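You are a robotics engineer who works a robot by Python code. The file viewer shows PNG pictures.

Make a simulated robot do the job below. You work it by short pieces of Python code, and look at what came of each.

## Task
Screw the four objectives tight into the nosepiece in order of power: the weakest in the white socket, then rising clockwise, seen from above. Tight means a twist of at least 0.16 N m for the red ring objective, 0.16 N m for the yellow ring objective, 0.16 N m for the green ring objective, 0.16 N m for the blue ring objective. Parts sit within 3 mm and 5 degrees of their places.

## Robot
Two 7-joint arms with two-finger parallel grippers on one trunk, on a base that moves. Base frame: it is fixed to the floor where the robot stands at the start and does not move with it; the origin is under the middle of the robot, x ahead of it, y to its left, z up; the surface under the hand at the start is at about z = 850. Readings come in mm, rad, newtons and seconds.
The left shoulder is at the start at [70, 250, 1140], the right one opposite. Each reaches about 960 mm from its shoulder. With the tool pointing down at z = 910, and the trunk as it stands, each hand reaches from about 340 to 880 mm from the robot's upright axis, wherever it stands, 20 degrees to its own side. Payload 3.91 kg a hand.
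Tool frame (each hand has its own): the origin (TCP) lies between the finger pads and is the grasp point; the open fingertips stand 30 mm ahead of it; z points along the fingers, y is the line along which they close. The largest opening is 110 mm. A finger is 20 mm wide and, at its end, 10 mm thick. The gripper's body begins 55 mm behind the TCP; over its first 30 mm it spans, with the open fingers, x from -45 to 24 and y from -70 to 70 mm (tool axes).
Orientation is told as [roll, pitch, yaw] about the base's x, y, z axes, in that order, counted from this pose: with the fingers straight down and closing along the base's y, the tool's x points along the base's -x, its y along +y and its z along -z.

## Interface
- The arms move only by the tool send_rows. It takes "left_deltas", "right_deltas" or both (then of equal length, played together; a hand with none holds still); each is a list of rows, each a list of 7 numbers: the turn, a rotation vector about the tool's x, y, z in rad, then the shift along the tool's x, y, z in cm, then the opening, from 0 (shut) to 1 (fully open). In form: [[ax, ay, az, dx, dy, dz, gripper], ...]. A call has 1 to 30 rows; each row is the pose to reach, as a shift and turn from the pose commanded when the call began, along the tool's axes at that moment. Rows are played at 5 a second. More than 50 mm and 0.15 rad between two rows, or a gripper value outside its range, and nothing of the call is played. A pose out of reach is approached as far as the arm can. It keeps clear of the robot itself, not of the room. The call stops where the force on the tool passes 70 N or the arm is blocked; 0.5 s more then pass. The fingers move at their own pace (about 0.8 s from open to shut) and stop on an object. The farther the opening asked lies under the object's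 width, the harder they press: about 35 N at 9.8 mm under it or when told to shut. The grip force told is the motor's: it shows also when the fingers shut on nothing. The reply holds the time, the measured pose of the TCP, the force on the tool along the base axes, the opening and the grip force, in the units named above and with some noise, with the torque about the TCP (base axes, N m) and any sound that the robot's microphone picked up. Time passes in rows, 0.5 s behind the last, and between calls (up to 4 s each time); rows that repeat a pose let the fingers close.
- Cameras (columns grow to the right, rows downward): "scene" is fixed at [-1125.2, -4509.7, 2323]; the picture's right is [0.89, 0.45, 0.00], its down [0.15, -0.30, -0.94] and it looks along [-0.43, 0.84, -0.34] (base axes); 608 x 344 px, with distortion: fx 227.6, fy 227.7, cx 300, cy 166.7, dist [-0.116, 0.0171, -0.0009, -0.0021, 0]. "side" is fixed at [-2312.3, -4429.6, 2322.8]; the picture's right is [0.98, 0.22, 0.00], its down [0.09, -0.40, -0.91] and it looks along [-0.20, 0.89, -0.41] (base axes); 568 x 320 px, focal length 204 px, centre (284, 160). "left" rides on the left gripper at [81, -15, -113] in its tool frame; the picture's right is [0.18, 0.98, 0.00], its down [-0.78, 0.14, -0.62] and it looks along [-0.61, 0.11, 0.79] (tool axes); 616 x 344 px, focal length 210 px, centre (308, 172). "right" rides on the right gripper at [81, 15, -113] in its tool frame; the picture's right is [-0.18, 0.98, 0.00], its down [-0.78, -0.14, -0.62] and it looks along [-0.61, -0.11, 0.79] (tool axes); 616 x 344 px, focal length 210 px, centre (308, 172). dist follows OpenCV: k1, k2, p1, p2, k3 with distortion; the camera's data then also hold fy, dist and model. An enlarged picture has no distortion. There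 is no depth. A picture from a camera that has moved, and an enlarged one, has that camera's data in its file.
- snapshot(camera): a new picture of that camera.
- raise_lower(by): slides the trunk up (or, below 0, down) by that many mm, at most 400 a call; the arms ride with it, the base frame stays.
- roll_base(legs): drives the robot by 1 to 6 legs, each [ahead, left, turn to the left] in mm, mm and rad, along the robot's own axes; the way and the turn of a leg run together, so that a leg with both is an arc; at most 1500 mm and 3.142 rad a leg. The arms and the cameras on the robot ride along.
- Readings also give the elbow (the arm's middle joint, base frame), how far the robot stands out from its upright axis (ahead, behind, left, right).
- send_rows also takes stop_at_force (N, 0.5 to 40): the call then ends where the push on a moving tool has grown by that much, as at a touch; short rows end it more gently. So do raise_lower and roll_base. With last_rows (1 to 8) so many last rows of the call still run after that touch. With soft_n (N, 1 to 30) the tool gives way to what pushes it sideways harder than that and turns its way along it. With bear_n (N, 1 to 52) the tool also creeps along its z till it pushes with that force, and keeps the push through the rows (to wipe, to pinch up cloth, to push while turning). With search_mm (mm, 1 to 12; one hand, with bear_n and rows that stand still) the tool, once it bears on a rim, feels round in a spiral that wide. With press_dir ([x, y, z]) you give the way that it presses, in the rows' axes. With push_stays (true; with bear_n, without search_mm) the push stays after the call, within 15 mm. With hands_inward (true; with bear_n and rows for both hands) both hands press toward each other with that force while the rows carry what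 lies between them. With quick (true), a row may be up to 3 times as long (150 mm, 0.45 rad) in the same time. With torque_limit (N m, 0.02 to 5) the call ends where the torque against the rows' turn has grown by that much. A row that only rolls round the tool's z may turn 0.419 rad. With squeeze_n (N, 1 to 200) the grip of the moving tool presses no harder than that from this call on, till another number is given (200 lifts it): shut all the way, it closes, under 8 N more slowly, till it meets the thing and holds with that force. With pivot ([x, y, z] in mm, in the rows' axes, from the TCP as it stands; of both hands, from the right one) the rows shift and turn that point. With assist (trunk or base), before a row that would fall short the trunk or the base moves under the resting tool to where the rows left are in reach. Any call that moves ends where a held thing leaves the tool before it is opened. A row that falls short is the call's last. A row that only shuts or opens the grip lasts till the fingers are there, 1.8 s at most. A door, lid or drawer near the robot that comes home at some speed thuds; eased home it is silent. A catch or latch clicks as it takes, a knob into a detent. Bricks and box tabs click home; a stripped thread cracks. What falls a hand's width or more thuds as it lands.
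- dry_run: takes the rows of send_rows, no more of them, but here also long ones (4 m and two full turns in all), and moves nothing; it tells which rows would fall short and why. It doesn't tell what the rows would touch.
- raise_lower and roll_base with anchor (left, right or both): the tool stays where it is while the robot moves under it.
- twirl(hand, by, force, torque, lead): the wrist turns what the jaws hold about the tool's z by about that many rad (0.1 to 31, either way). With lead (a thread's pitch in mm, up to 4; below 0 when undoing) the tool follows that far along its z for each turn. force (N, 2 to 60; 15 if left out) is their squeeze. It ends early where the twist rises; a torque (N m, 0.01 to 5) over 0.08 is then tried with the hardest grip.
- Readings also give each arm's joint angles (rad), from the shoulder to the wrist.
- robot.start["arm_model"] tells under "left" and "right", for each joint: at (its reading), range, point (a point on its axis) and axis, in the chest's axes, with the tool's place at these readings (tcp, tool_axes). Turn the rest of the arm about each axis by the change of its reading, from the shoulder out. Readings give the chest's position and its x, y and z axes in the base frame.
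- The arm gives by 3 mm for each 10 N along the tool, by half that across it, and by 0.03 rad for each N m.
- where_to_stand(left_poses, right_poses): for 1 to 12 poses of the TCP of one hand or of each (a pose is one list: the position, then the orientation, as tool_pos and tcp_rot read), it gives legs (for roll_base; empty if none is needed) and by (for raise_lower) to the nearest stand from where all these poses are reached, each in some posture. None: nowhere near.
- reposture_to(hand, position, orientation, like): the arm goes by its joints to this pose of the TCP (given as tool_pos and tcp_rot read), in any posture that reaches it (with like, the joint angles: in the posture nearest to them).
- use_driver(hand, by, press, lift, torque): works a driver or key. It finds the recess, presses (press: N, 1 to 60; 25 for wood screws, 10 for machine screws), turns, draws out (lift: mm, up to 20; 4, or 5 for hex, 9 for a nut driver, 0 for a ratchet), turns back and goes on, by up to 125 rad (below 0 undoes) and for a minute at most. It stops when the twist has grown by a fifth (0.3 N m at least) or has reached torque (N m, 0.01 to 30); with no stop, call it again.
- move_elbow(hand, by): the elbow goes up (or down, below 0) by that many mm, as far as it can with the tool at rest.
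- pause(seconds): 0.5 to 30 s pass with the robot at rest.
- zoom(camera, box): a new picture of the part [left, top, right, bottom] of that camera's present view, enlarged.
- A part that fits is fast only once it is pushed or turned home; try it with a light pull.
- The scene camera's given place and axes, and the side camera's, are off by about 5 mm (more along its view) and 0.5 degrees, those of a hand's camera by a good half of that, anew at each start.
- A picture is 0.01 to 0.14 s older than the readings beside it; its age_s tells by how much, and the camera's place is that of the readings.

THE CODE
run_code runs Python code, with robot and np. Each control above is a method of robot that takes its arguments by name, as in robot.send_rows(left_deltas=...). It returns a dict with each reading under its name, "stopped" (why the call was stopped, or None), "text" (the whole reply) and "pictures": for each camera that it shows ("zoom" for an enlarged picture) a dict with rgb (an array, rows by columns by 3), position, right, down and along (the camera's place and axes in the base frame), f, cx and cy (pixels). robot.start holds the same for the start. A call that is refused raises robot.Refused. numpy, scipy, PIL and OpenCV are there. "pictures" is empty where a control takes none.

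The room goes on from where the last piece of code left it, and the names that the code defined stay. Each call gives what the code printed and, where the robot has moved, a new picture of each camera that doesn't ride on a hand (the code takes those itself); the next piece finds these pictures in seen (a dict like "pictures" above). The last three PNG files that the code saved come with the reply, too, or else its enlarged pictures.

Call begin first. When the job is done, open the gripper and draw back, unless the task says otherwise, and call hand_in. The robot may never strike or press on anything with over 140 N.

Request:
begin()

```text
The code runs in /workdir/runs/start0.
clock: 0.0
left_tool_pos: [589.3, 250.0, 1186.6]
left_tcp_rot: [0.0, 0.0, 0.003]
left_wrist_force: [-0.2, -0.2, 1.0]
left_ft_torque: [-0.02, 0.02, 0.04]
left_grip_width: 110.1
left_gripper_force: 0.1
left_joint angles: [1.805, 0.738, -1.276, 1.592, -1.372, 2.011, -2.215]
left_elbow: [370.1, 504.0, 1219.1]
right_tool_pos: [456.8, -204.9, 1200.5]
right_tcp_rot: [0.0, 0.002, 0.0]
right_wrist_force: [0.2, 0.5, -0.4]
right_ft_torque: [-0.05, -0.03, -0.02]
right_grip_width: 109.9
right_gripper_force: 0.1
right_joint angles: [1.845, 0.787, -1.183, 1.969, -1.134, 2.011, -1.824]
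right_elbow: [351.6, -519.8, 1225.3]
trunk travel left (down, up): [-575.0, 365.0]
robot x, y, heading: [-0.5, 0.3, -0.001]
stands out: [647.0, 290.0, 587.0, 599.0]
chest position: [5.0, -0.8, 1138.6]
chest axes: [[1.0, 0.0, -0.0039], [0.0, 1.0, 0.0], [0.0039, 0.0, 1.0]]
at 0 s; pictures: scene, side
```

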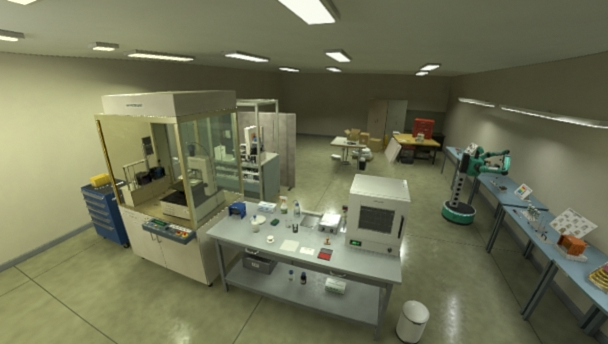

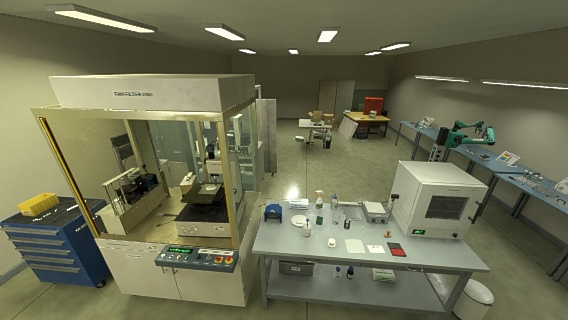

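```python
from PIL import Image
import json
def save(p,name,scale=1):
    im=Image.fromarray(p['rgb'])
    if scale!=1: im=im.resize((int(im.width*scale),int(im.height*scale)),Image.LANCZOS)
    im.save(name)
l=robot.snapshot(camera='left'); r=robot.snapshot(camera='right')
print(l['text']); print({k:v for k,v in l['pictures']['left'].items() if k!='rgb'})
save(l['pictures']['left'],'l.png',2); save(r['pictures']['right'],'r.png',2)
z=robot.zoom(camera='scene',box=[430,130,550,230]); save(z['pictures']['zoom'],'z.png')
print(robot.start.keys()); print(robot.start['arm_model'])
```

```text
taken
{'position': array([ 510.7,  236.1, 1299.3]), 'right': array([-1.787e-01,  9.839e-01,  4.000e-04]), 'down': array([0.7771, 0.1409, 0.6134]), 'along': array([ 0.6035,  0.11  , -0.7897]), 'f': 209.7, 'cx': 308.0, 'cy': 172.0, 'age_s': 0.038}
dict_keys(['stopped', 'text', 'clock', 'left_tool_pos', 'left_tcp_rot', 'left_wrist_force', 'left_ft_torque', 'left_grip_width', 'left_gripper_force', 'left_joint angles', 'left_elbow', 'right_tool_pos', 'right_tcp_rot', 'right_wrist_force', 'right_ft_torque', 'right_grip_width', 'right_gripper_force', 'right_joint angles', 'right_elbow', 'trunk travel left (down, up)', 'robot x, y, heading', 'stands out', 'chest position', 'chest axes', 'pictures', 'arm_model'])
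{'left': {'at': [1.80519, 0.7374, -1.27636, 1.59226, -1.37165, 2.01132, -2.21517], 'range': [[-1.15192, 2.96706], [-0.40143, 2.56563], [-2.56563, 2.56563], [0.03491, 2.51327], [-2.86234, 2.86234], [-2.00713, 2.00713], [-3.00197, 3.00197]], 'point': [[65.5, 174.4, 0.6], [65.5, 250.0, 0.6], [151.9, 330.6, 21.6], [364.4, 504.7, 79.2], [443.1, 432.3, 133.8], [579.2, 250.5, 241.9], [579.6, 250.5, 186.9]], 'axis': [[0.0, -1.0, 0.0], [-0.236, 0.0, 0.9718], [-0.7193, -0.6724, -0.1747], [0.4155, -0.2148, -0.8839], [-0.5412, 0.7226, -0.43], [0.7988, 0.6015, 0.0055], [-0.0068, -0.0001, 1.0]], 'slides': [False, False, False, False, False, False, False], 'tcp': [580.5, 250.5, 51.9], 'tool_axes': [[-1.0, -0.001, -0.0068], [-0.001, 1.0, 0.0001], [0.0068, 0.0001, -1.0]]}, 'right': {'at': [1.84429, 0.78732, -1.18246, 1.96821, -1.13394, 2.00992, -1.82335], 'range': [[-1.15192, 2.96706], [-0.40143, 2.56563], [-2.56563, 2.56563], [0.03491, 2.51327], [-2.86234, 2.86234], [-2.00713, 2.00713], [-3.00197, 3.00197]], 'point': [[65.5, -174.4, 0.6], [65.5, -250.0, 0.6], [147.0, -335.1, 23.8], [347.6, -520.4, 88.8], [390.6, -424.6, 147.0], [446.7, -204.1, 254.4], [447.1, -204.1, 199.4]], 'axis': [[0.0, -1.0, 0.0], [0.2739, 0.0, -0.9618], [0.6787, -0.7085, 0.1933], [-0.5115, -0.2672, 0.8167], [0.2232, 0.8765, 0.4266], [-0.9683, 0.2498, -0.0067], [0.0069, -0.0001, -1.0]], 'slides': [False, False, False, False, False, False, False], 'tcp': [448.1, -204.1, 64.4], 'tool_axes': [[-1.0, 0.0, -0.0069], [0.0, 1.0, -0.0001], [0.0069, -0.0001, -1.0]]}}
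at 0 s; pictures: l.png, r.png, z.png
```

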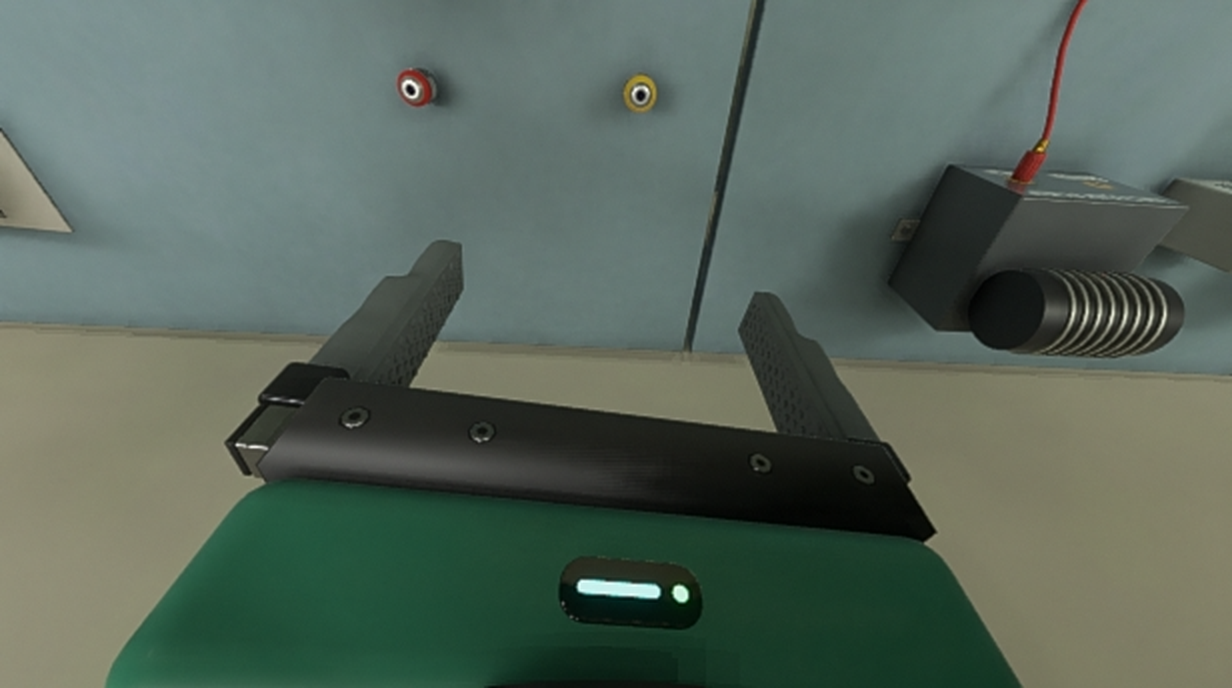

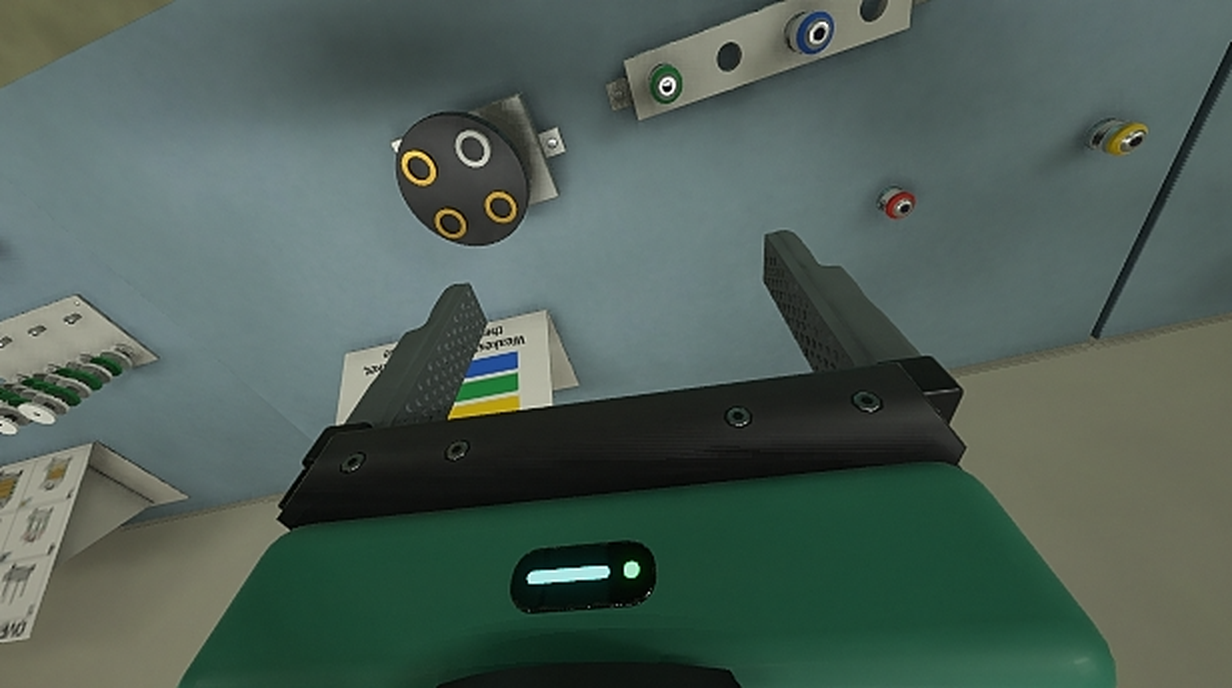

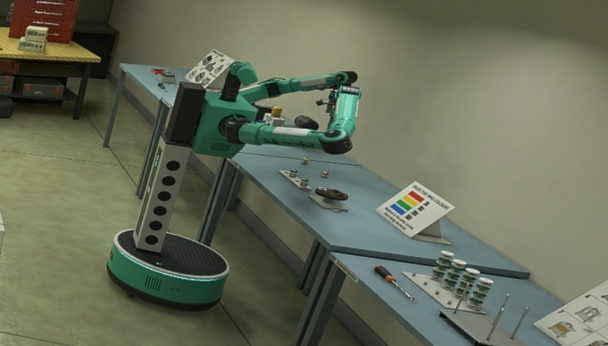

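```python
z=robot.zoom(camera='right',box=[180,35,300,135]); save(z['pictures']['zoom'],'z1.png',2); print({k:v for k,v in z['pictures']['zoom'].items() if k!='rgb'}, z['pictures']['zoom']['rgb'].shape)
z=robot.zoom(camera='right',box=[295,0,475,100]); save(z['pictures']['zoom'],'z2.png',2)
z=robot.zoom(camera='scene',box=[480,170,535,205]); save(z['pictures']['zoom'],'z3.png',2)
```

```text
{'position': array([ 376.2, -189.1, 1313.3]), 'right': array([0.1774, 0.9841, 0.    ]), 'down': array([ 0.7758, -0.1399,  0.6153]), 'along': array([ 0.6056, -0.1092, -0.7883]), 'f': 721.4, 'cx': 541.9, 'cy': 471.3, 'age_s': 0.043} (344, 616, 3)
at 0 s; pictures: z1.png, z2.png, z3.png
```

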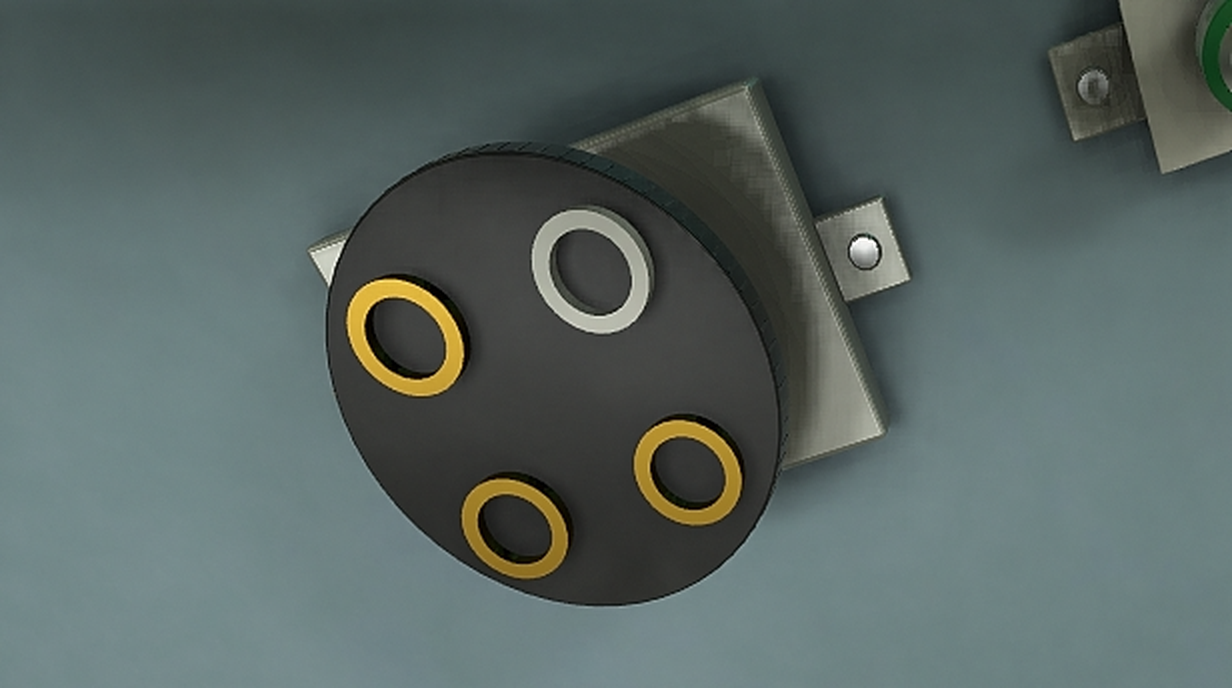

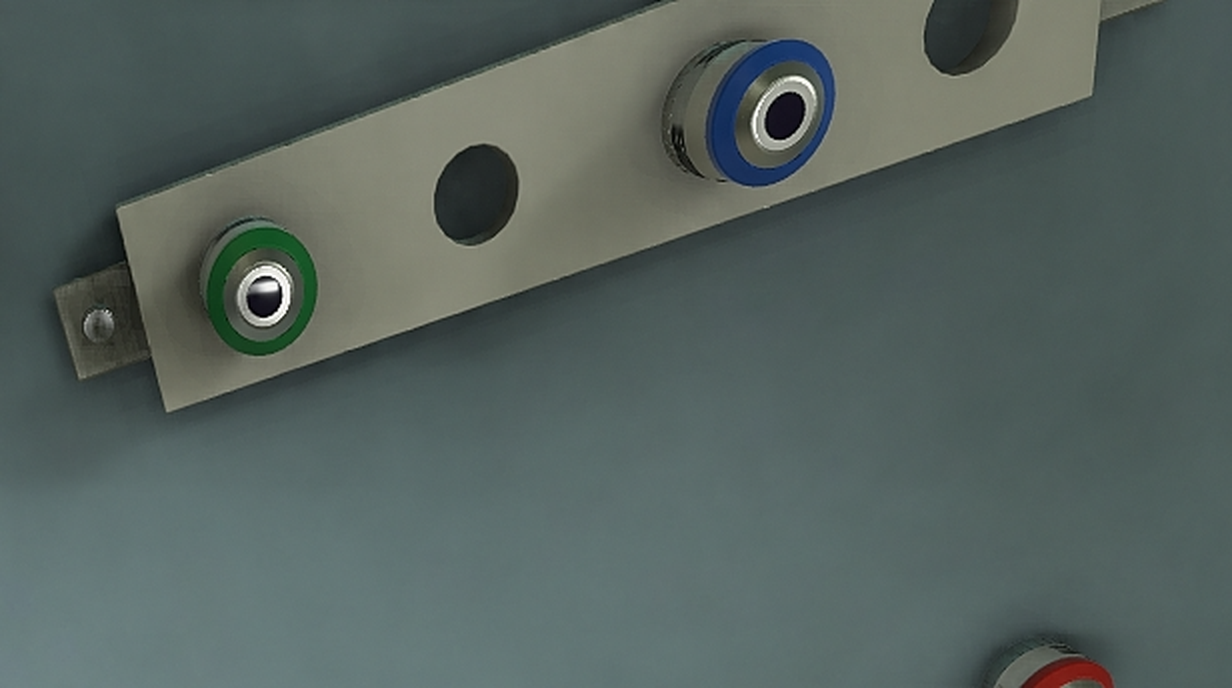

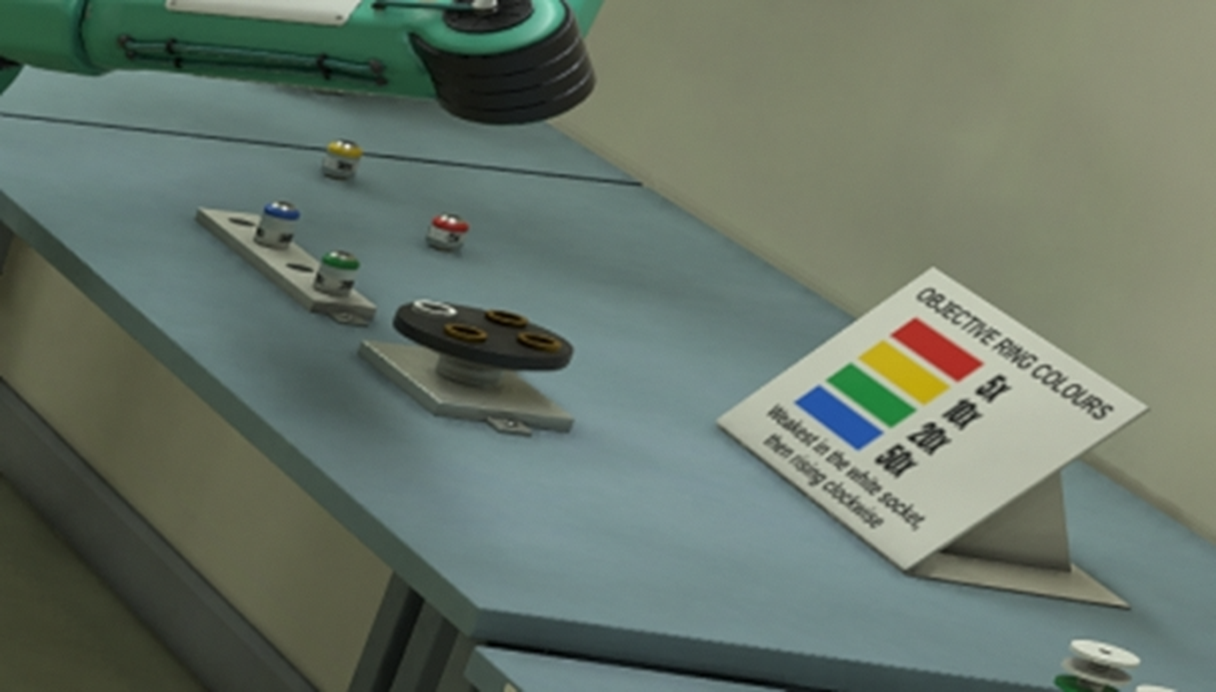

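```python
from scipy.spatial.transform import Rotation as Rot
import cv2
np.set_printoptions(precision=3,suppress=True,linewidth=160)
R0=np.diag([-1.,1.,-1.])
def rpy2R(rpy): return Rot.from_euler('xyz',rpy).as_matrix()@R0
def R2rpy(R): return Rot.from_matrix(R@R0.T).as_euler('xyz')
S={'last':robot.start}
GR={'left':1.0,'right':1.0}
def upd(r):
    if 'right_tool_pos' in r: S['last']=r
    return r
def pose(h):
    r=S['last']; return np.array(r[h+'_tool_pos'],float), rpy2R(r[h+'_tcp_rot'])
def brief(r,h='right'):
    print('t=%.1f'%r['clock'],'stop:',r['stopped'],'pos',r[h+'_tool_pos'],'rot',r[h+'_tcp_rot'],'F',r[h+'_wrist_force'],'T',r[h+'_ft_torque'],'w',r[h+'_grip_width'],'gf',r[h+'_gripper_force'])
def mkrows(h,p,R,g=None,step=35,astep=0.11,hold=1):
    p0,Ra=pose(h)
    if g is None: g=GR[h]
    d=Ra.T@(np.array(p,float)-p0); rv=Rot.from_matrix(Ra.T@R).as_rotvec()
    n=int(max(1,np.ceil(np.linalg.norm(d)/step),np.ceil(np.linalg.norm(rv)/astep)))
    rows=[list(rv*k/n)+list(d*k/n/10)+[g] for k in range(1,n+1)]
    rows+= [rows[-1]]*hold
    return [[float(x) for x in q] for q in rows]
def goto(h,p,R=None,g=None,step=35,astep=0.11,hold=1,v=True,**kw):
    if R is None: R=pose(h)[1]
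    rows=mkrows(h,p,R,g,step,astep,hold)
    assert len(rows)<=30,len(rows)
    if g is not None: GR[h]=g
    r=upd(robot.send_rows(**{h+'_deltas':rows},**kw))
    if v: brief(r,h)
    return r
def ray(pic,u,v):
    d=pic['along']+pic['right']*(u-pic['cx'])/pic['f']+pic['down']*(v-pic['cy'])/pic['f']
    return np.array(pic['position'],float), d/np.linalg.norm(d)
def onz(pic,u,v,z):
    o,d=ray(pic,u,v); return o+d*(z-o[2])/d[2]
def proj(pic,P):
    q=np.array(P,float)-pic['position']; 
    w=q@pic['along']
    return np.stack([pic['cx']+pic['f']*(q@pic['right'])/w, pic['cy']+pic['f']*(q@pic['down'])/w],-1)
def snap(h): return robot.snapshot(camera=h)['pictures'][h]
def zoomat(h,P,half=60,pic=None):
    if pic is None: pic=snap(h)
    u,v=proj(pic,P); H,W=pic['rgb'].shape[:2]
    hw=half; hh=half*H/W
    u=min(max(u,hw),W-hw); v=min(max(v,hh),H-hh)
    return robot.zoom(camera=h,box=[float(u-hw),float(v-hh),float(u+hw),float(v+hh)])['pictures']['zoom']
pr=r['pictures']['right']; pl=l['pictures']['left']
for n,(u,v),z in [('nose',(231,89),900),('green',(333,43),895),('blue',(409,16),895),('red',(452,103),880),('yel',(567,69),885)]:
    print(n,onz(pr,u,v,z))
print('L red',onz(pl,205,45,880),'yel',onz(pl,320,47,885))
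rr=goto('right',[470,-330,1060],rpy2R([0,0,0]))
print(rr['text'])
p=snap('right'); save(p,'r.png',2)
```

```text
nose [ 469.686 -355.399  900.   ]
green [ 429.797 -155.335  895.   ]
blue [414.44  -31.702 895.   ]
red [582.69  78.82 880.  ]
yel [550.443 272.369 885.   ]
L red [590.359  70.529 880.   ] yel [557.337 265.618 885.   ]
t=2.6 stop: None pos [467.2, -327.8, 1060.5] rot [0.0, 0.002, 0.0] F [1.0, 0.1, 0.2] T [0.01, 0.01, -0.02] w 109.9 gf 0.0
clock: 2.6
left_tool_pos: [589.2, 249.5, 1187.0]
left_tcp_rot: [0.0, 0.0, 0.003]
left_wrist_force: [0.0, 0.8, -0.1]
left_ft_torque: [-0.04, -0.04, 0.0]
left_grip_width: 110.1
left_gripper_force: 0.0
left_joint angles: [1.799, 0.74, -1.278, 1.597, -1.374, 2.007, -2.215]
left_elbow: [369.9, 505.5, 1220.1]
right_tool_pos: [467.2, -327.8, 1060.5]
right_tcp_rot: [0.0, 0.002, 0.0]
right_wrist_force: [1.0, 0.1, 0.2]
right_ft_torque: [0.01, 0.01, -0.02]
right_grip_width: 109.9
right_gripper_force: 0.0
right_joint angles: [1.758, 1.18, -1.473, 2.11, -1.368, 1.765, -2.187]
right_elbow: [236.8, -612.8, 1176.2]
right joints allow a turn about the tool's z of: [5.236, -0.698]
trunk travel left (down, up): [-575.0, 365.0]
robot x, y, heading: [-0.5, 0.3, -0.001]
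stands out: [647.0, 290.0, 587.0, 687.0]
chest position: [4.5, -0.4, 1143.8]
chest axes: [[1.0, 0.0, -0.0036], [0.0, 1.0, 0.0004], [0.0036, -0.0004, 1.0]]
at 3 s; pictures: scene, side, r.png
```

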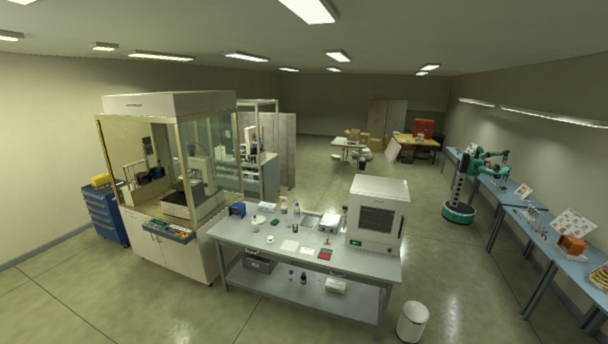

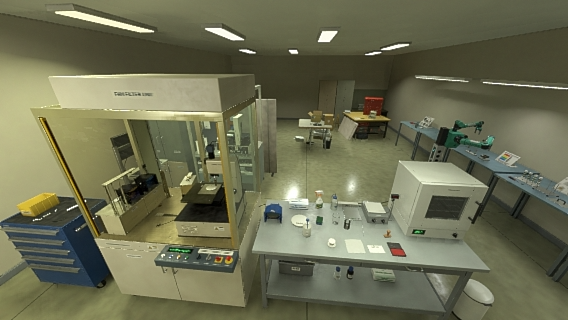

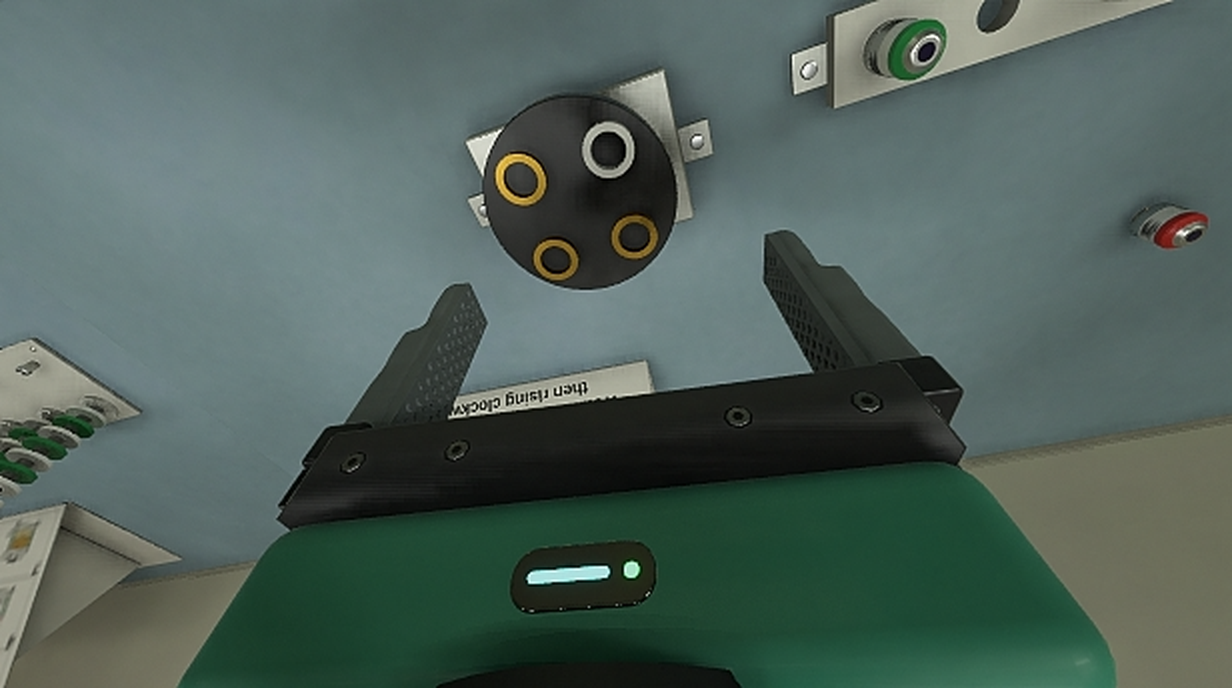

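```python
import pickle
V=[]
def view(P,half=75,h='right'):
    r=upd(robot.pause(seconds=0.5))
    pic=snap(h); z=zoomat(h,P,half,pic)
    d=dict(z=z,pic=pic,pose=pose(h),h=h)
    return d
N=np.array([470,-350,900.])
V.append(view(N,90))
for (x,y,z_,yaw) in [(470,-350,1000,0),(420,-410,1000,0.3),(420,-290,1000,-0.4),(470,-350,1000,-1.2),(470,-350,1000,-2.2),(470,-350,1000,-3.1)]:
    goto('right',[x,y,z_],rpy2R([0,0,yaw]))
    V.append(view(N,115))
def mosaic(ims,cols=2):
    ims=[np.array(i) for i in ims]
    while len(ims)%cols: ims.append(np.zeros_like(ims[0]))
    return np.vstack([np.hstack(ims[i:i+cols]) for i in range(0,len(ims),cols)])
Image.fromarray(mosaic([v['z']['rgb'] for v in V])).save('m.png')
```

```text
t=4.1 stop: None pos [471.0, -351.0, 998.8] rot [0.0, 0.002, 0.0] F [-0.3, -0.4, -0.6] T [0.03, -0.02, 0.0] w 109.9 gf 0.1
t=5.8 stop: None pos [420.7, -408.6, 999.2] rot [-0.001, -0.004, 0.3] F [-0.6, -0.1, 0.2] T [0.01, -0.01, 0.01] w 109.9 gf 0.1
t=8.4 stop: None pos [421.1, -292.0, 1001.6] rot [0.005, -0.005, -0.398] F [-0.4, -1.2, 0.5] T [0.0, 0.02, 0.0] w 109.9 gf 0.1
t=11.0 stop: None pos [469.3, -348.6, 1001.4] rot [-0.003, 0.004, -1.194] F [0.3, -0.1, 0.8] T [0.0, -0.04, 0.0] w 109.9 gf 0.0
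t=13.9 stop: None pos [470.2, -350.3, 997.7] rot [0.003, 0.004, -2.211] F [0.0, 0.3, -1.2] T [0.03, -0.01, 0.0] w 109.9 gf 0.0
t=16.8 stop: None pos [470.3, -350.1, 1001.6] rot [0.0, -0.003, -3.099] F [0.4, -0.2, 0.7] T [-0.02, -0.02, 0.0] w 109.9 gf 0.0
at 17 s; pictures: scene, side, m.png
```

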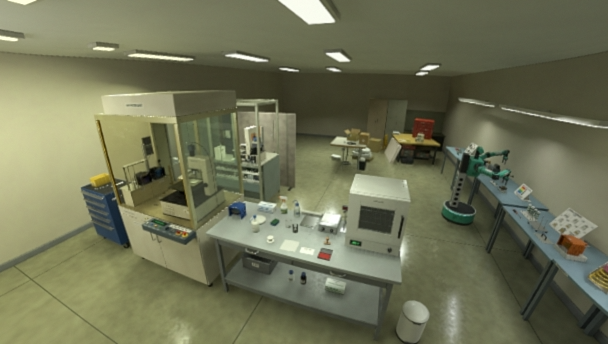

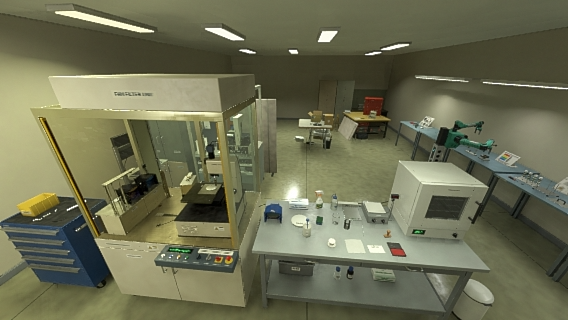

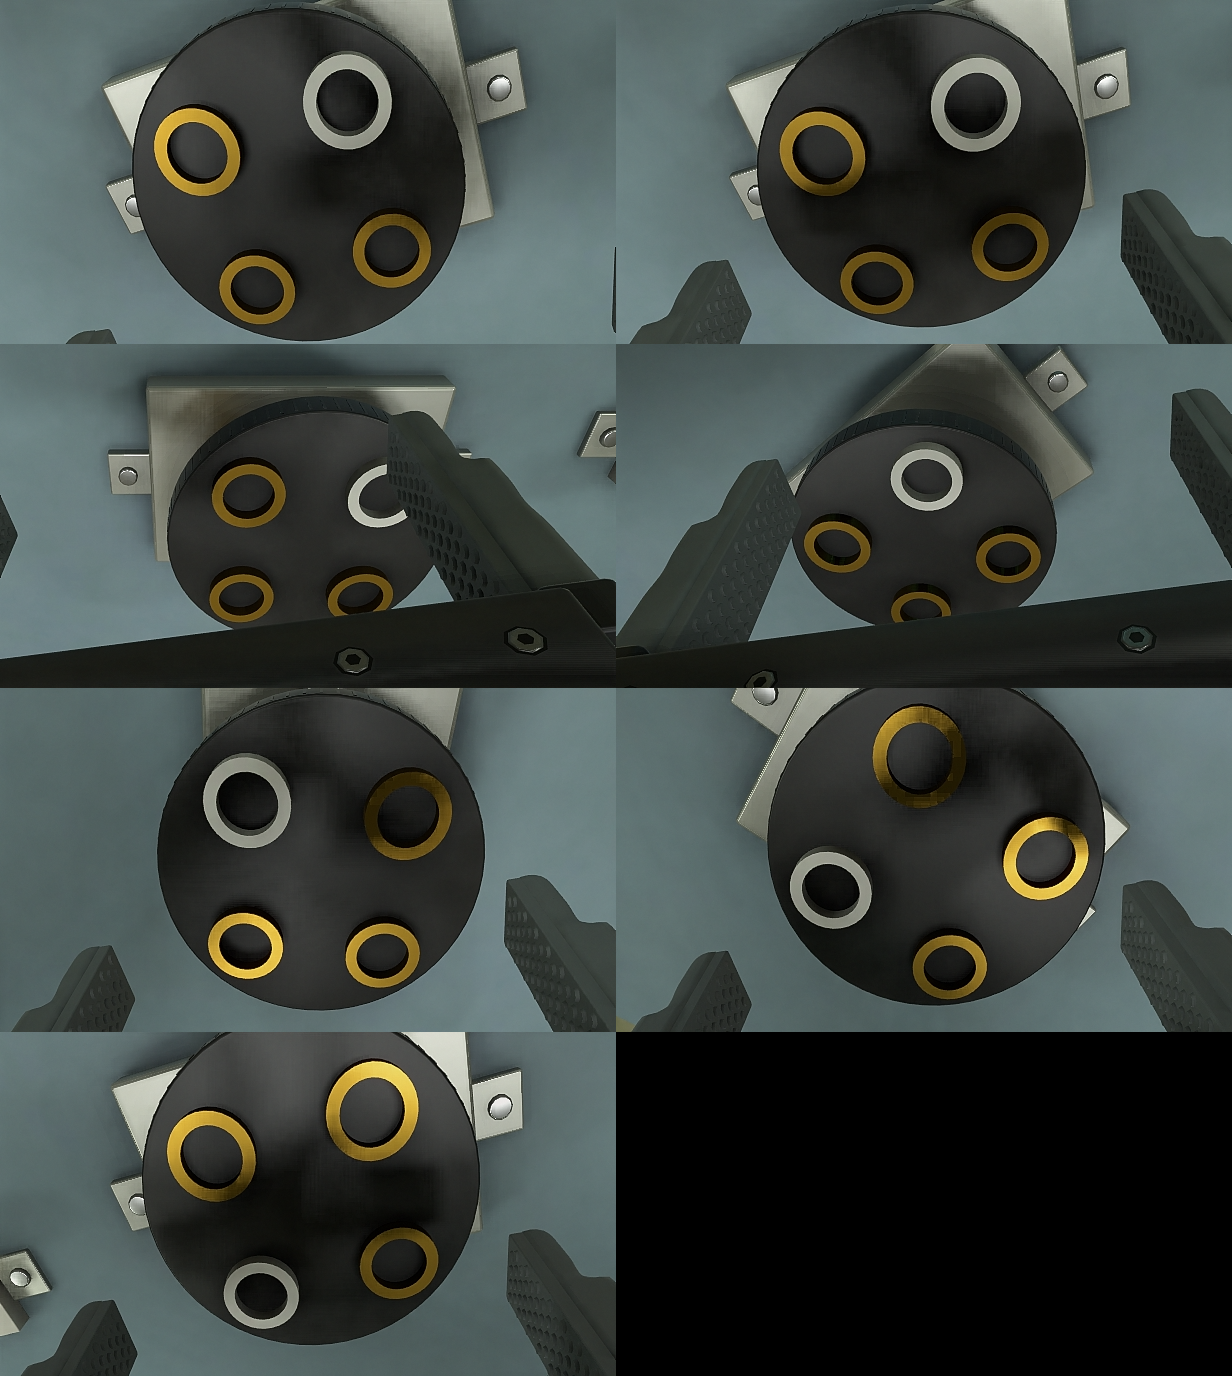

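```python
from scipy.optimize import least_squares
from scipy.ndimage import map_coordinates, gaussian_filter
clicks={0:dict(W=(347,101),A=(197,151),B=(257,288),C=(391,251)),
1:dict(W=(359,104),A=(206,153),B=(261,283),C=(394,246)),
2:dict(A=(248,151),B=(241,254),C=(359,252)),
3:dict(W=(310,137),A=(221,202),C=(392,214)),
4:dict(W=(247,115),C=(408,127),B=(383,267),A=(245,257)),
5:dict(W=(214,201),C=(303,69),B=(429,170),A=(334,279)),
6:dict(W=(261,264),C=(211,123),B=(372,79),A=(399,231))}
def tri(obs):
    A=np.zeros((3,3));b=np.zeros(3)
    for pic,(u,v) in obs:
        o,d=ray(pic,u,v); M=np.eye(3)-np.outer(d,d); A+=M;b+=M@o
    P=np.linalg.solve(A,b)
    return P,[np.round(proj(pic,P)-np.array(uv),1) for pic,uv in obs]
C0={}
for k in 'WCBA':
    P,e=tri([(V[i]['z'],c[k]) for i,c in clicks.items() if k in c]); C0[k]=P; print(k,P,e)
def corr(pic,c):
    # c: 3 shift (camera axes), 3 rot (camera axes)
    M=np.stack([pic['right'],pic['down'],pic['along']],1)
    U,_,Vt=np.linalg.svd(M); M=U@Vt
    M2=M@Rot.from_rotvec(c[3:6]).as_matrix()
    q=dict(pic); q['position']=np.array(pic['position'])+M@c[:3]; q['right'],q['down'],q['along']=M2.T
    return q
def res(x):
    out=[]
    for i,c in clicks.items():
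        pic=corr(V[i]['z'],x[:6])
        for j,k in enumerate('WCBA'):
            if k in c: out+=list(proj(pic,x[6+3*j:9+3*j])-c[k])
    return np.r_[out,x[:3]/3,x[3:6]/0.005]
s=least_squares(res,np.r_[np.zeros(6),np.concatenate([C0[k] for k in 'WCBA'])])
print(s.x[:6],s.x[6:].reshape(4,3),np.sqrt(np.mean(s.fun**2)))
for v in V: print(v['z']['f'],v['z']['cx'],v['z']['cy'],v['z']['position'],v['pose'][0], v['pose'][1].T@(v['z']['position']-v['pose'][0]))
```

```text
W [ 444.103 -328.294  920.295] [array([4.5, 0.6]), array([0.2, 3.7]), array([ 0.5, -3.3]), array([-2.2,  2.8]), array([0.9, 2.7]), array([ 0.7, -1.1])]
C [ 498.207 -321.787  919.298] [array([ 4.6, -0.5]), array([-0.9,  2.4]), array([0.7, 0.4]), array([ 0.4, -2.3]), array([-2.3,  3.2]), array([1.1, 1.2]), array([ 1.7, -0.8])]
B [ 504.721 -375.655  919.249] [array([3.7, 1.4]), array([-0.4,  0.8]), array([ 0.6, -1.6]), array([-2.5,  1.3]), array([0.7, 0.4]), array([ 0.7, -1.1])]
A [ 450.643 -382.301  919.54 ] [array([3.4, 0.4]), array([-0.2,  2.8]), array([ 0.9, -0.7]), array([-0.6, -1.9]), array([-1.5,  2.3]), array([-0. ,  0.6]), array([ 0.6, -1.1])]
[-3.208  2.642  0.011  0.004  0.014  0.006] [[ 444.397 -328.403  923.559]
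 [ 497.79  -321.774  923.177]
 [ 504.122 -375.093  923.181]
 [ 450.846 -381.815  922.763]] 1.3073228092555194
717.7 360.4 434.0 [ 386.9 -314.4 1173.2] [ 467.3 -327.8 1060.5] [  80.625   13.4   -112.539]
561.7 307.7 341.8 [ 389.7 -335.6 1112. ] [ 471.  -351.3  998.9] [  81.526   15.7   -112.937]
561.4 189.7 219.2 [ 337.8 -419.2 1113.3] [ 420.2 -408.8  999.2] [  81.736   13.974 -114.196]
561.4 357.3 197.0 [ 353.  -247.5 1114.7] [ 421.4 -291.9 1001.5] [  79.581   14.76  -113.636]
561.7 307.2 339.4 [ 453.9 -268.9 1113.8] [ 469.2 -348.7 1001.3] [  80.347   14.926 -112.16 ]
561.7 307.7 344.7 [ 527.7 -295.4 1111.6] [ 470.3 -350.2  997.6] [  78.892   13.795 -113.488]
561.7 309.6 349.8 [ 549.7 -361.2 1113.8] [ 470.3 -350.1 1001.6] [  78.489   14.741 -112.421]
at 17 s; pictures: none, as the robot has not moved
```

```python
for v in V:
    p,R=v['pose']; z=v['z']
    print(R.T@z['right'],R.T@z['along'],R.T@(z['position']-p), R.T@(v['pic']['position']-p), R2rpy(R))
def basis(n):
    n=n/np.linalg.norm(n); a=np.cross([0,1,0],n); a/=np.linalg.norm(a); return a,np.cross(n,a),n
def circ(c,n,r,th):
    a,b,_=basis(np.array(n,float)); return c+r*(np.outer(np.cos(th),a)+np.outer(np.sin(th),b))
x=s.x
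ims=[]
for i in (0,1,3,4,5,6):
    pic=corr(V[i]['z'],x[:6]); im=cv2.resize(pic['rgb'],None,fx=1,fy=1).copy()
    for j in range(4):
        for r_ in (10.3,15):
            for q in proj(pic,circ(x[6+3*j:9+3*j],[0,0,1],r_,np.linspace(0,2*np.pi,24))): im[int(round(q[1]))%344,int(round(q[0]))%616]=(255,0,0)
    ims.append(im)
Image.fromarray(mosaic(ims)).save('m.png')
for k in range(5):
    r=upd(robot.pause(seconds=0.5)); print(r['right_tool_pos'],r['right_tcp_rot'],snap('right')['position'])
```

```text
[-0.179  0.984  0.002] [-0.606 -0.112  0.788] [  80.625   13.4   -112.539] [  80.625   13.4   -112.539] [0.    0.002 0.   ]
[-0.178  0.984 -0.001] [-0.606 -0.109  0.788] [  81.526   15.7   -112.937] [  81.526   15.7   -112.937] [0.    0.002 0.   ]
[-0.177  0.984  0.001] [-0.605 -0.109  0.789] [  81.736   13.974 -114.196] [  81.736   13.974 -114.196] [-0.001 -0.001  0.296]
[-0.175  0.985  0.001] [-0.605 -0.108  0.789] [  79.581   14.76  -113.636] [  79.581   14.76  -113.636] [ 0.003 -0.006 -0.398]
[-0.18   0.984 -0.002] [-0.606 -0.109  0.788] [  80.347   14.926 -112.16 ] [  80.347   14.926 -112.16 ] [-0.004  0.005 -1.191]
[-0.178  0.984  0.001] [-0.606 -0.11   0.788] [  78.892   13.795 -113.488] [  78.892   13.795 -113.488] [ 0.003  0.006 -2.209]
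[-0.177  0.984  0.001] [-0.606 -0.11   0.788] [  78.489   14.741 -112.421] [  78.489   14.741 -112.421] [ 0.001 -0.003 -3.097]
[470.3, -350.1, 1001.6] [0.001, -0.003, -3.097] [ 549.8 -361.1 1113.8]
[470.3, -350.1, 1001.6] [0.001, -0.003, -3.097] [ 549.8 -361.1 1113.8]
[470.3, -350.1, 1001.6] [0.001, -0.003, -3.097] [ 549.8 -361.1 1113.8]
[470.3, -350.1, 1001.6] [0.001, -0.003, -3.097] [ 549.7 -361.1 1113.8]
[470.3, -350.1, 1001.6] [0.001, -0.003, -3.097] [ 549.8 -361.1 1113.8]
at 20 s; pictures: scene, side, m.png
```

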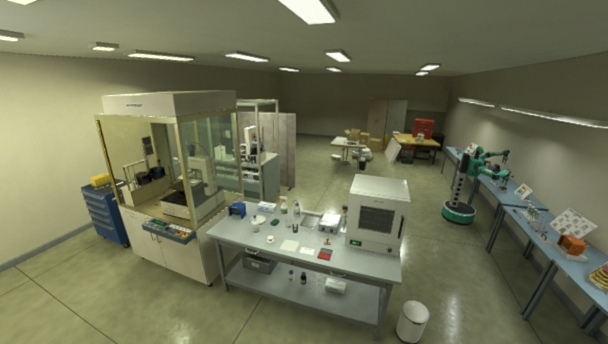

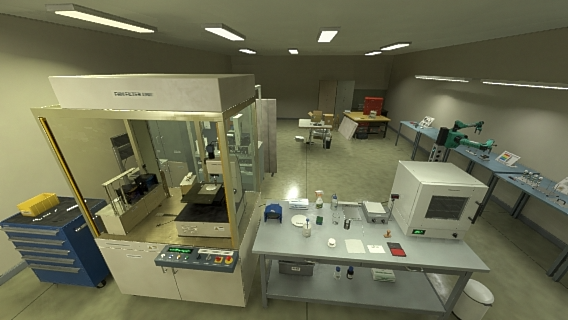

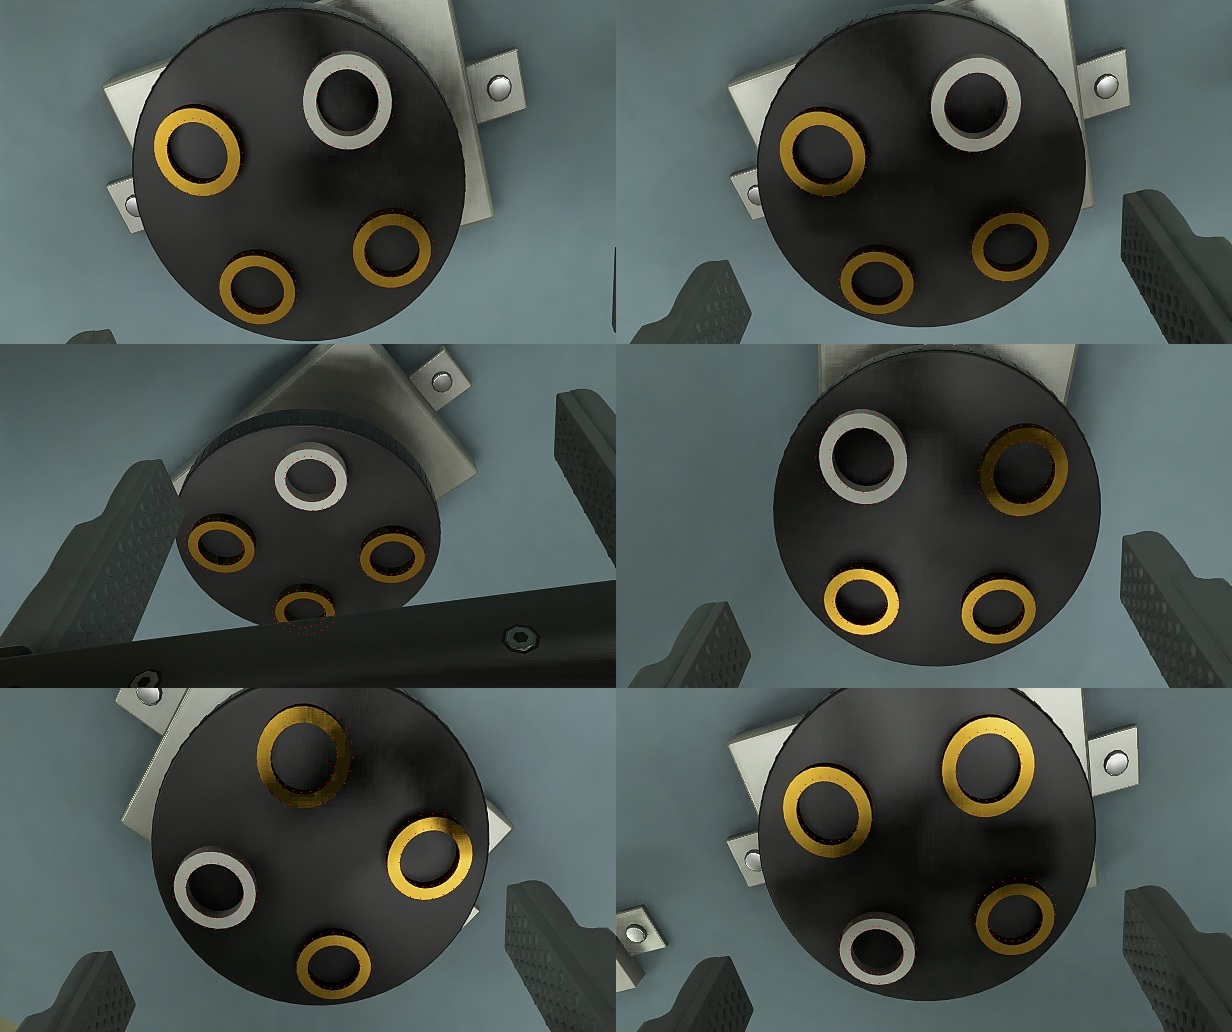

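```python
def feat(rgb,k):
    a=rgb.astype(float)
    return a.min(2) if k=='W' else np.maximum(a[...,0]-a[...,2],0)
def ring_edges(pic,c,n,k,ri=10.2,ro=14.7,nth=48):
    F=feat(pic['rgb'],k); th=np.linspace(0,2*np.pi,nth,endpoint=False)
    a,b,_=basis(np.array(n,float)); rs=np.arange(7.5,17.6,0.05); out=[]
    for t in th:
        P=c+np.outer(rs,np.cos(t)*a+np.sin(t)*b); uv=proj(pic,P)
        if uv.min()<1 or uv[:,0].max()>614 or uv[:,1].max()>342: continue
        f=map_coordinates(F,[uv[:,1],uv[:,0]],order=1)
        m=(rs>11.6)&(rs<13.4); top=np.median(f[m])
        if top<(120 if k=='W' else 30): continue
        i0=np.argmin(abs(rs-12.5))
        for sgn,tag in((-1,0),(1,1)):
            end=f[0:10].mean() if sgn<0 else f[-10:].mean()
            lev=(top+end)/2 if k!='W' else top-0.25*(top-end)
            i=i0
            while 0<i<len(rs)-1 and f[i]>lev: i+=sgn
            if 0<i<len(rs)-1 and i!=i0: out.append((tag,uv[i,0],uv[i,1]))
    return np.array(out)
E={}
for i,c in clicks.items():
    pic=corr(V[i]['z'],s.x[:6])
    for j,k in enumerate('WCBA'):
        if k in c: E[i,j]=ring_edges(pic,s.x[6+3*j:9+3*j],[0,0,1],k)
def rayarr(pic,uv):
    d=pic['along']+np.outer((uv[:,0]-pic['cx'])/pic['f'],pic['right'])+np.outer((uv[:,1]-pic['cy'])/pic['f'],pic['down'])
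    return d
def ringres(pic,e,c,n,ri,ro):
    d=rayarr(pic,e[:,1:]); o=np.array(pic['position']); t=((c-o)@n)/(d@n); P=o+d*t[:,None]
    return np.linalg.norm(P-c,axis=1)-np.where(e[:,0]==0,ri,ro)
nomP=np.array([81,15,-113.])
def from_tool(v):
    p,R=v['pose']; q=dict(v['z']); q['position']=p+R@np.array([80.3,14.5,-113]); 
    q['right']=R@np.array([-0.1778,0.984,0]); q['along']=R@np.array([-0.6057,-0.1095,0.7882]); q['down']=np.cross(q['along'],q['right']); return q
def fit(mode,perview=0):
    def res(x):
        out=[]
        for (i,j),e in E.items():
            pic=corr(V[i]['z'] if mode==0 else from_tool(V[i]),x[:6])
            if perview: pic['position']=pic['position']+x[30+3*i:33+3*i]
            y=x[6+5*j:11+5*j]; n=np.r_[y[3:5],1]; n/=np.linalg.norm(n)
            out.append(ringres(pic,e,y[:3],n,*(x[26:28] if j==0 else x[28:30]))/0.15)
        return np.r_[np.concatenate(out),x[:3]/2.5,x[3:6]/0.005,x[30:]/0.5*3]
    x0=np.r_[s.x[:6],np.concatenate([np.r_[s.x[6+3*j:9+3*j],0,0] for j in range(4)]),10.2,14.7,10.2,14.7,np.zeros(3*len(V) if perview else 0)]
    f=least_squares(res,x0,loss='soft_l1',x_scale='jac')
    print('mode',mode,'cost',f.cost,'med',np.median(abs(f.fun))*0.15); print(f.x[:6]); print(f.x[6:26].reshape(4,5)); print(f.x[26:30]); 
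    if perview: print(f.x[30:].reshape(-1,3))
    return f
f0=fit(0); f1=fit(1); f2=fit(0,1); f3=fit(1,1)
```

```text
mode 0 cost 3127.101174753552 med 0.20257085391207408
[ -3.656  46.785 -57.364   0.006   0.017   0.005]
[[ 444.281 -328.426  995.257   -0.004   -0.017]
 [ 497.56  -321.619  995.337    0.008   -0.014]
 [ 504.157 -375.187  994.79     0.005   -0.011]
 [ 450.766 -381.837  994.882    0.005   -0.005]]
[10.249 14.437 10.184 14.543]
mode 1 cost 3082.182480277323 med 0.18317212415303263
[  4.253  25.664 -33.012  -0.005  -0.015  -0.007]
[[ 445.555 -328.63   963.805    0.058    0.006]
 [ 498.913 -322.043  963.818    0.001    0.021]
 [ 505.491 -375.486  964.381    0.003    0.011]
 [ 451.965 -381.958  964.57     0.001    0.014]]
[10.382 14.614 10.2   14.558]
mode 0 cost 234.231833371505 med 0.036755317851580926
[ 0.861  1.242  0.366 -0.002 -0.005  0.007]
[[ 444.775 -328.54   924.429    0.002    0.001]
 [ 497.677 -322.525  924.407    0.       0.003]
 [ 503.671 -375.454  924.47    -0.       0.001]
 [ 450.775 -381.435  924.457    0.       0.001]]
[10.163 14.325 10.077 14.392]
[[-0.332  0.908 -0.069]
 [ 0.276 -0.433  0.253]
 [ 0.247  1.593 -0.676]
 [-0.089  0.065  0.331]
 [-0.83  -0.684  0.036]
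 [-0.048  0.051  0.066]
 [ 0.46  -0.177 -0.531]]
mode 1 cost 243.02894183295288 med 0.035568747736405726
[ 0.647  1.037  0.733 -0.002  0.    -0.002]
[[ 445.546 -328.567  923.24     0.002    0.002]
 [ 498.571 -321.982  923.227    0.002    0.004]
 [ 505.167 -375.014  923.256   -0.001    0.002]
 [ 452.128 -381.585  923.271   -0.       0.002]]
[10.2   14.376 10.113 14.442]
[[-0.103 -0.685 -0.273]
 [-0.275  0.758  0.041]
 [ 0.06  -0.238  0.153]
 [ 0.433  0.1    0.557]
 [ 0.48   0.031 -0.882]
 [-0.555 -0.009  0.532]
 [ 0.021  0.029 -1.095]]
at 20 s; pictures: none, as the robot has not moved
```

```python
SOCK={k:f3.x[6+5*j:9+5*j].copy() for j,k in enumerate('WCBA')}
goto('right',[450,-260,1020],rpy2R([0,0,-1.5]))
OV={'green':[],'blue':[],'red':[],'yellow':[]}
Pg=np.array([430,-155,890.]);Pb=np.array([415,-32,890.])
def view2(Ps,half=45,h='right'):
    r=upd(robot.pause(seconds=0.5)); pic=snap(h)
    out=[]
    for P in Ps: out.append(dict(z=zoomat(h,P,half,pic),pic=pic,pose=pose(h),h=h))
    return out
ims=[]
for (x,y,z_,yaw) in [(430,-110,1010,-1.5),(425,-95,1000,0),(350,-95,990,0)]:
    goto('right',[x,y,z_],rpy2R([0,0,yaw]))
    a,b=view2([Pg,Pb],52); OV['green'].append(a); OV['blue'].append(b); ims+=[a['z']['rgb'],b['z']['rgb']]
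Image.fromarray(mosaic(ims)).save('m.png'); save(a['pic'],'r.png',2)
```

```text
t=23.8 stop: None pos [449.6, -258.8, 1018.5] rot [-0.001, -0.009, -1.5] F [0.4, 0.4, 0.5] T [0.0, -0.01, -0.02] w 109.9 gf 0.0
t=25.4 stop: None pos [430.8, -109.2, 1011.5] rot [-0.002, 0.001, -1.499] F [-0.7, 0.0, -0.3] T [-0.01, 0.04, 0.0] w 109.9 gf 0.1
t=29.3 stop: None pos [424.3, -96.8, 999.3] rot [0.001, -0.004, -0.005] F [-0.5, 0.0, 0.9] T [-0.04, 0.02, 0.02] w 109.9 gf 0.0
t=30.8 stop: None pos [352.3, -96.5, 991.4] rot [-0.002, -0.004, 0.002] F [-0.4, 0.0, 0.3] T [-0.02, 0.0, -0.01] w 109.9 gf 0.1
at 31 s; pictures: scene, side, m.png, r.png
```

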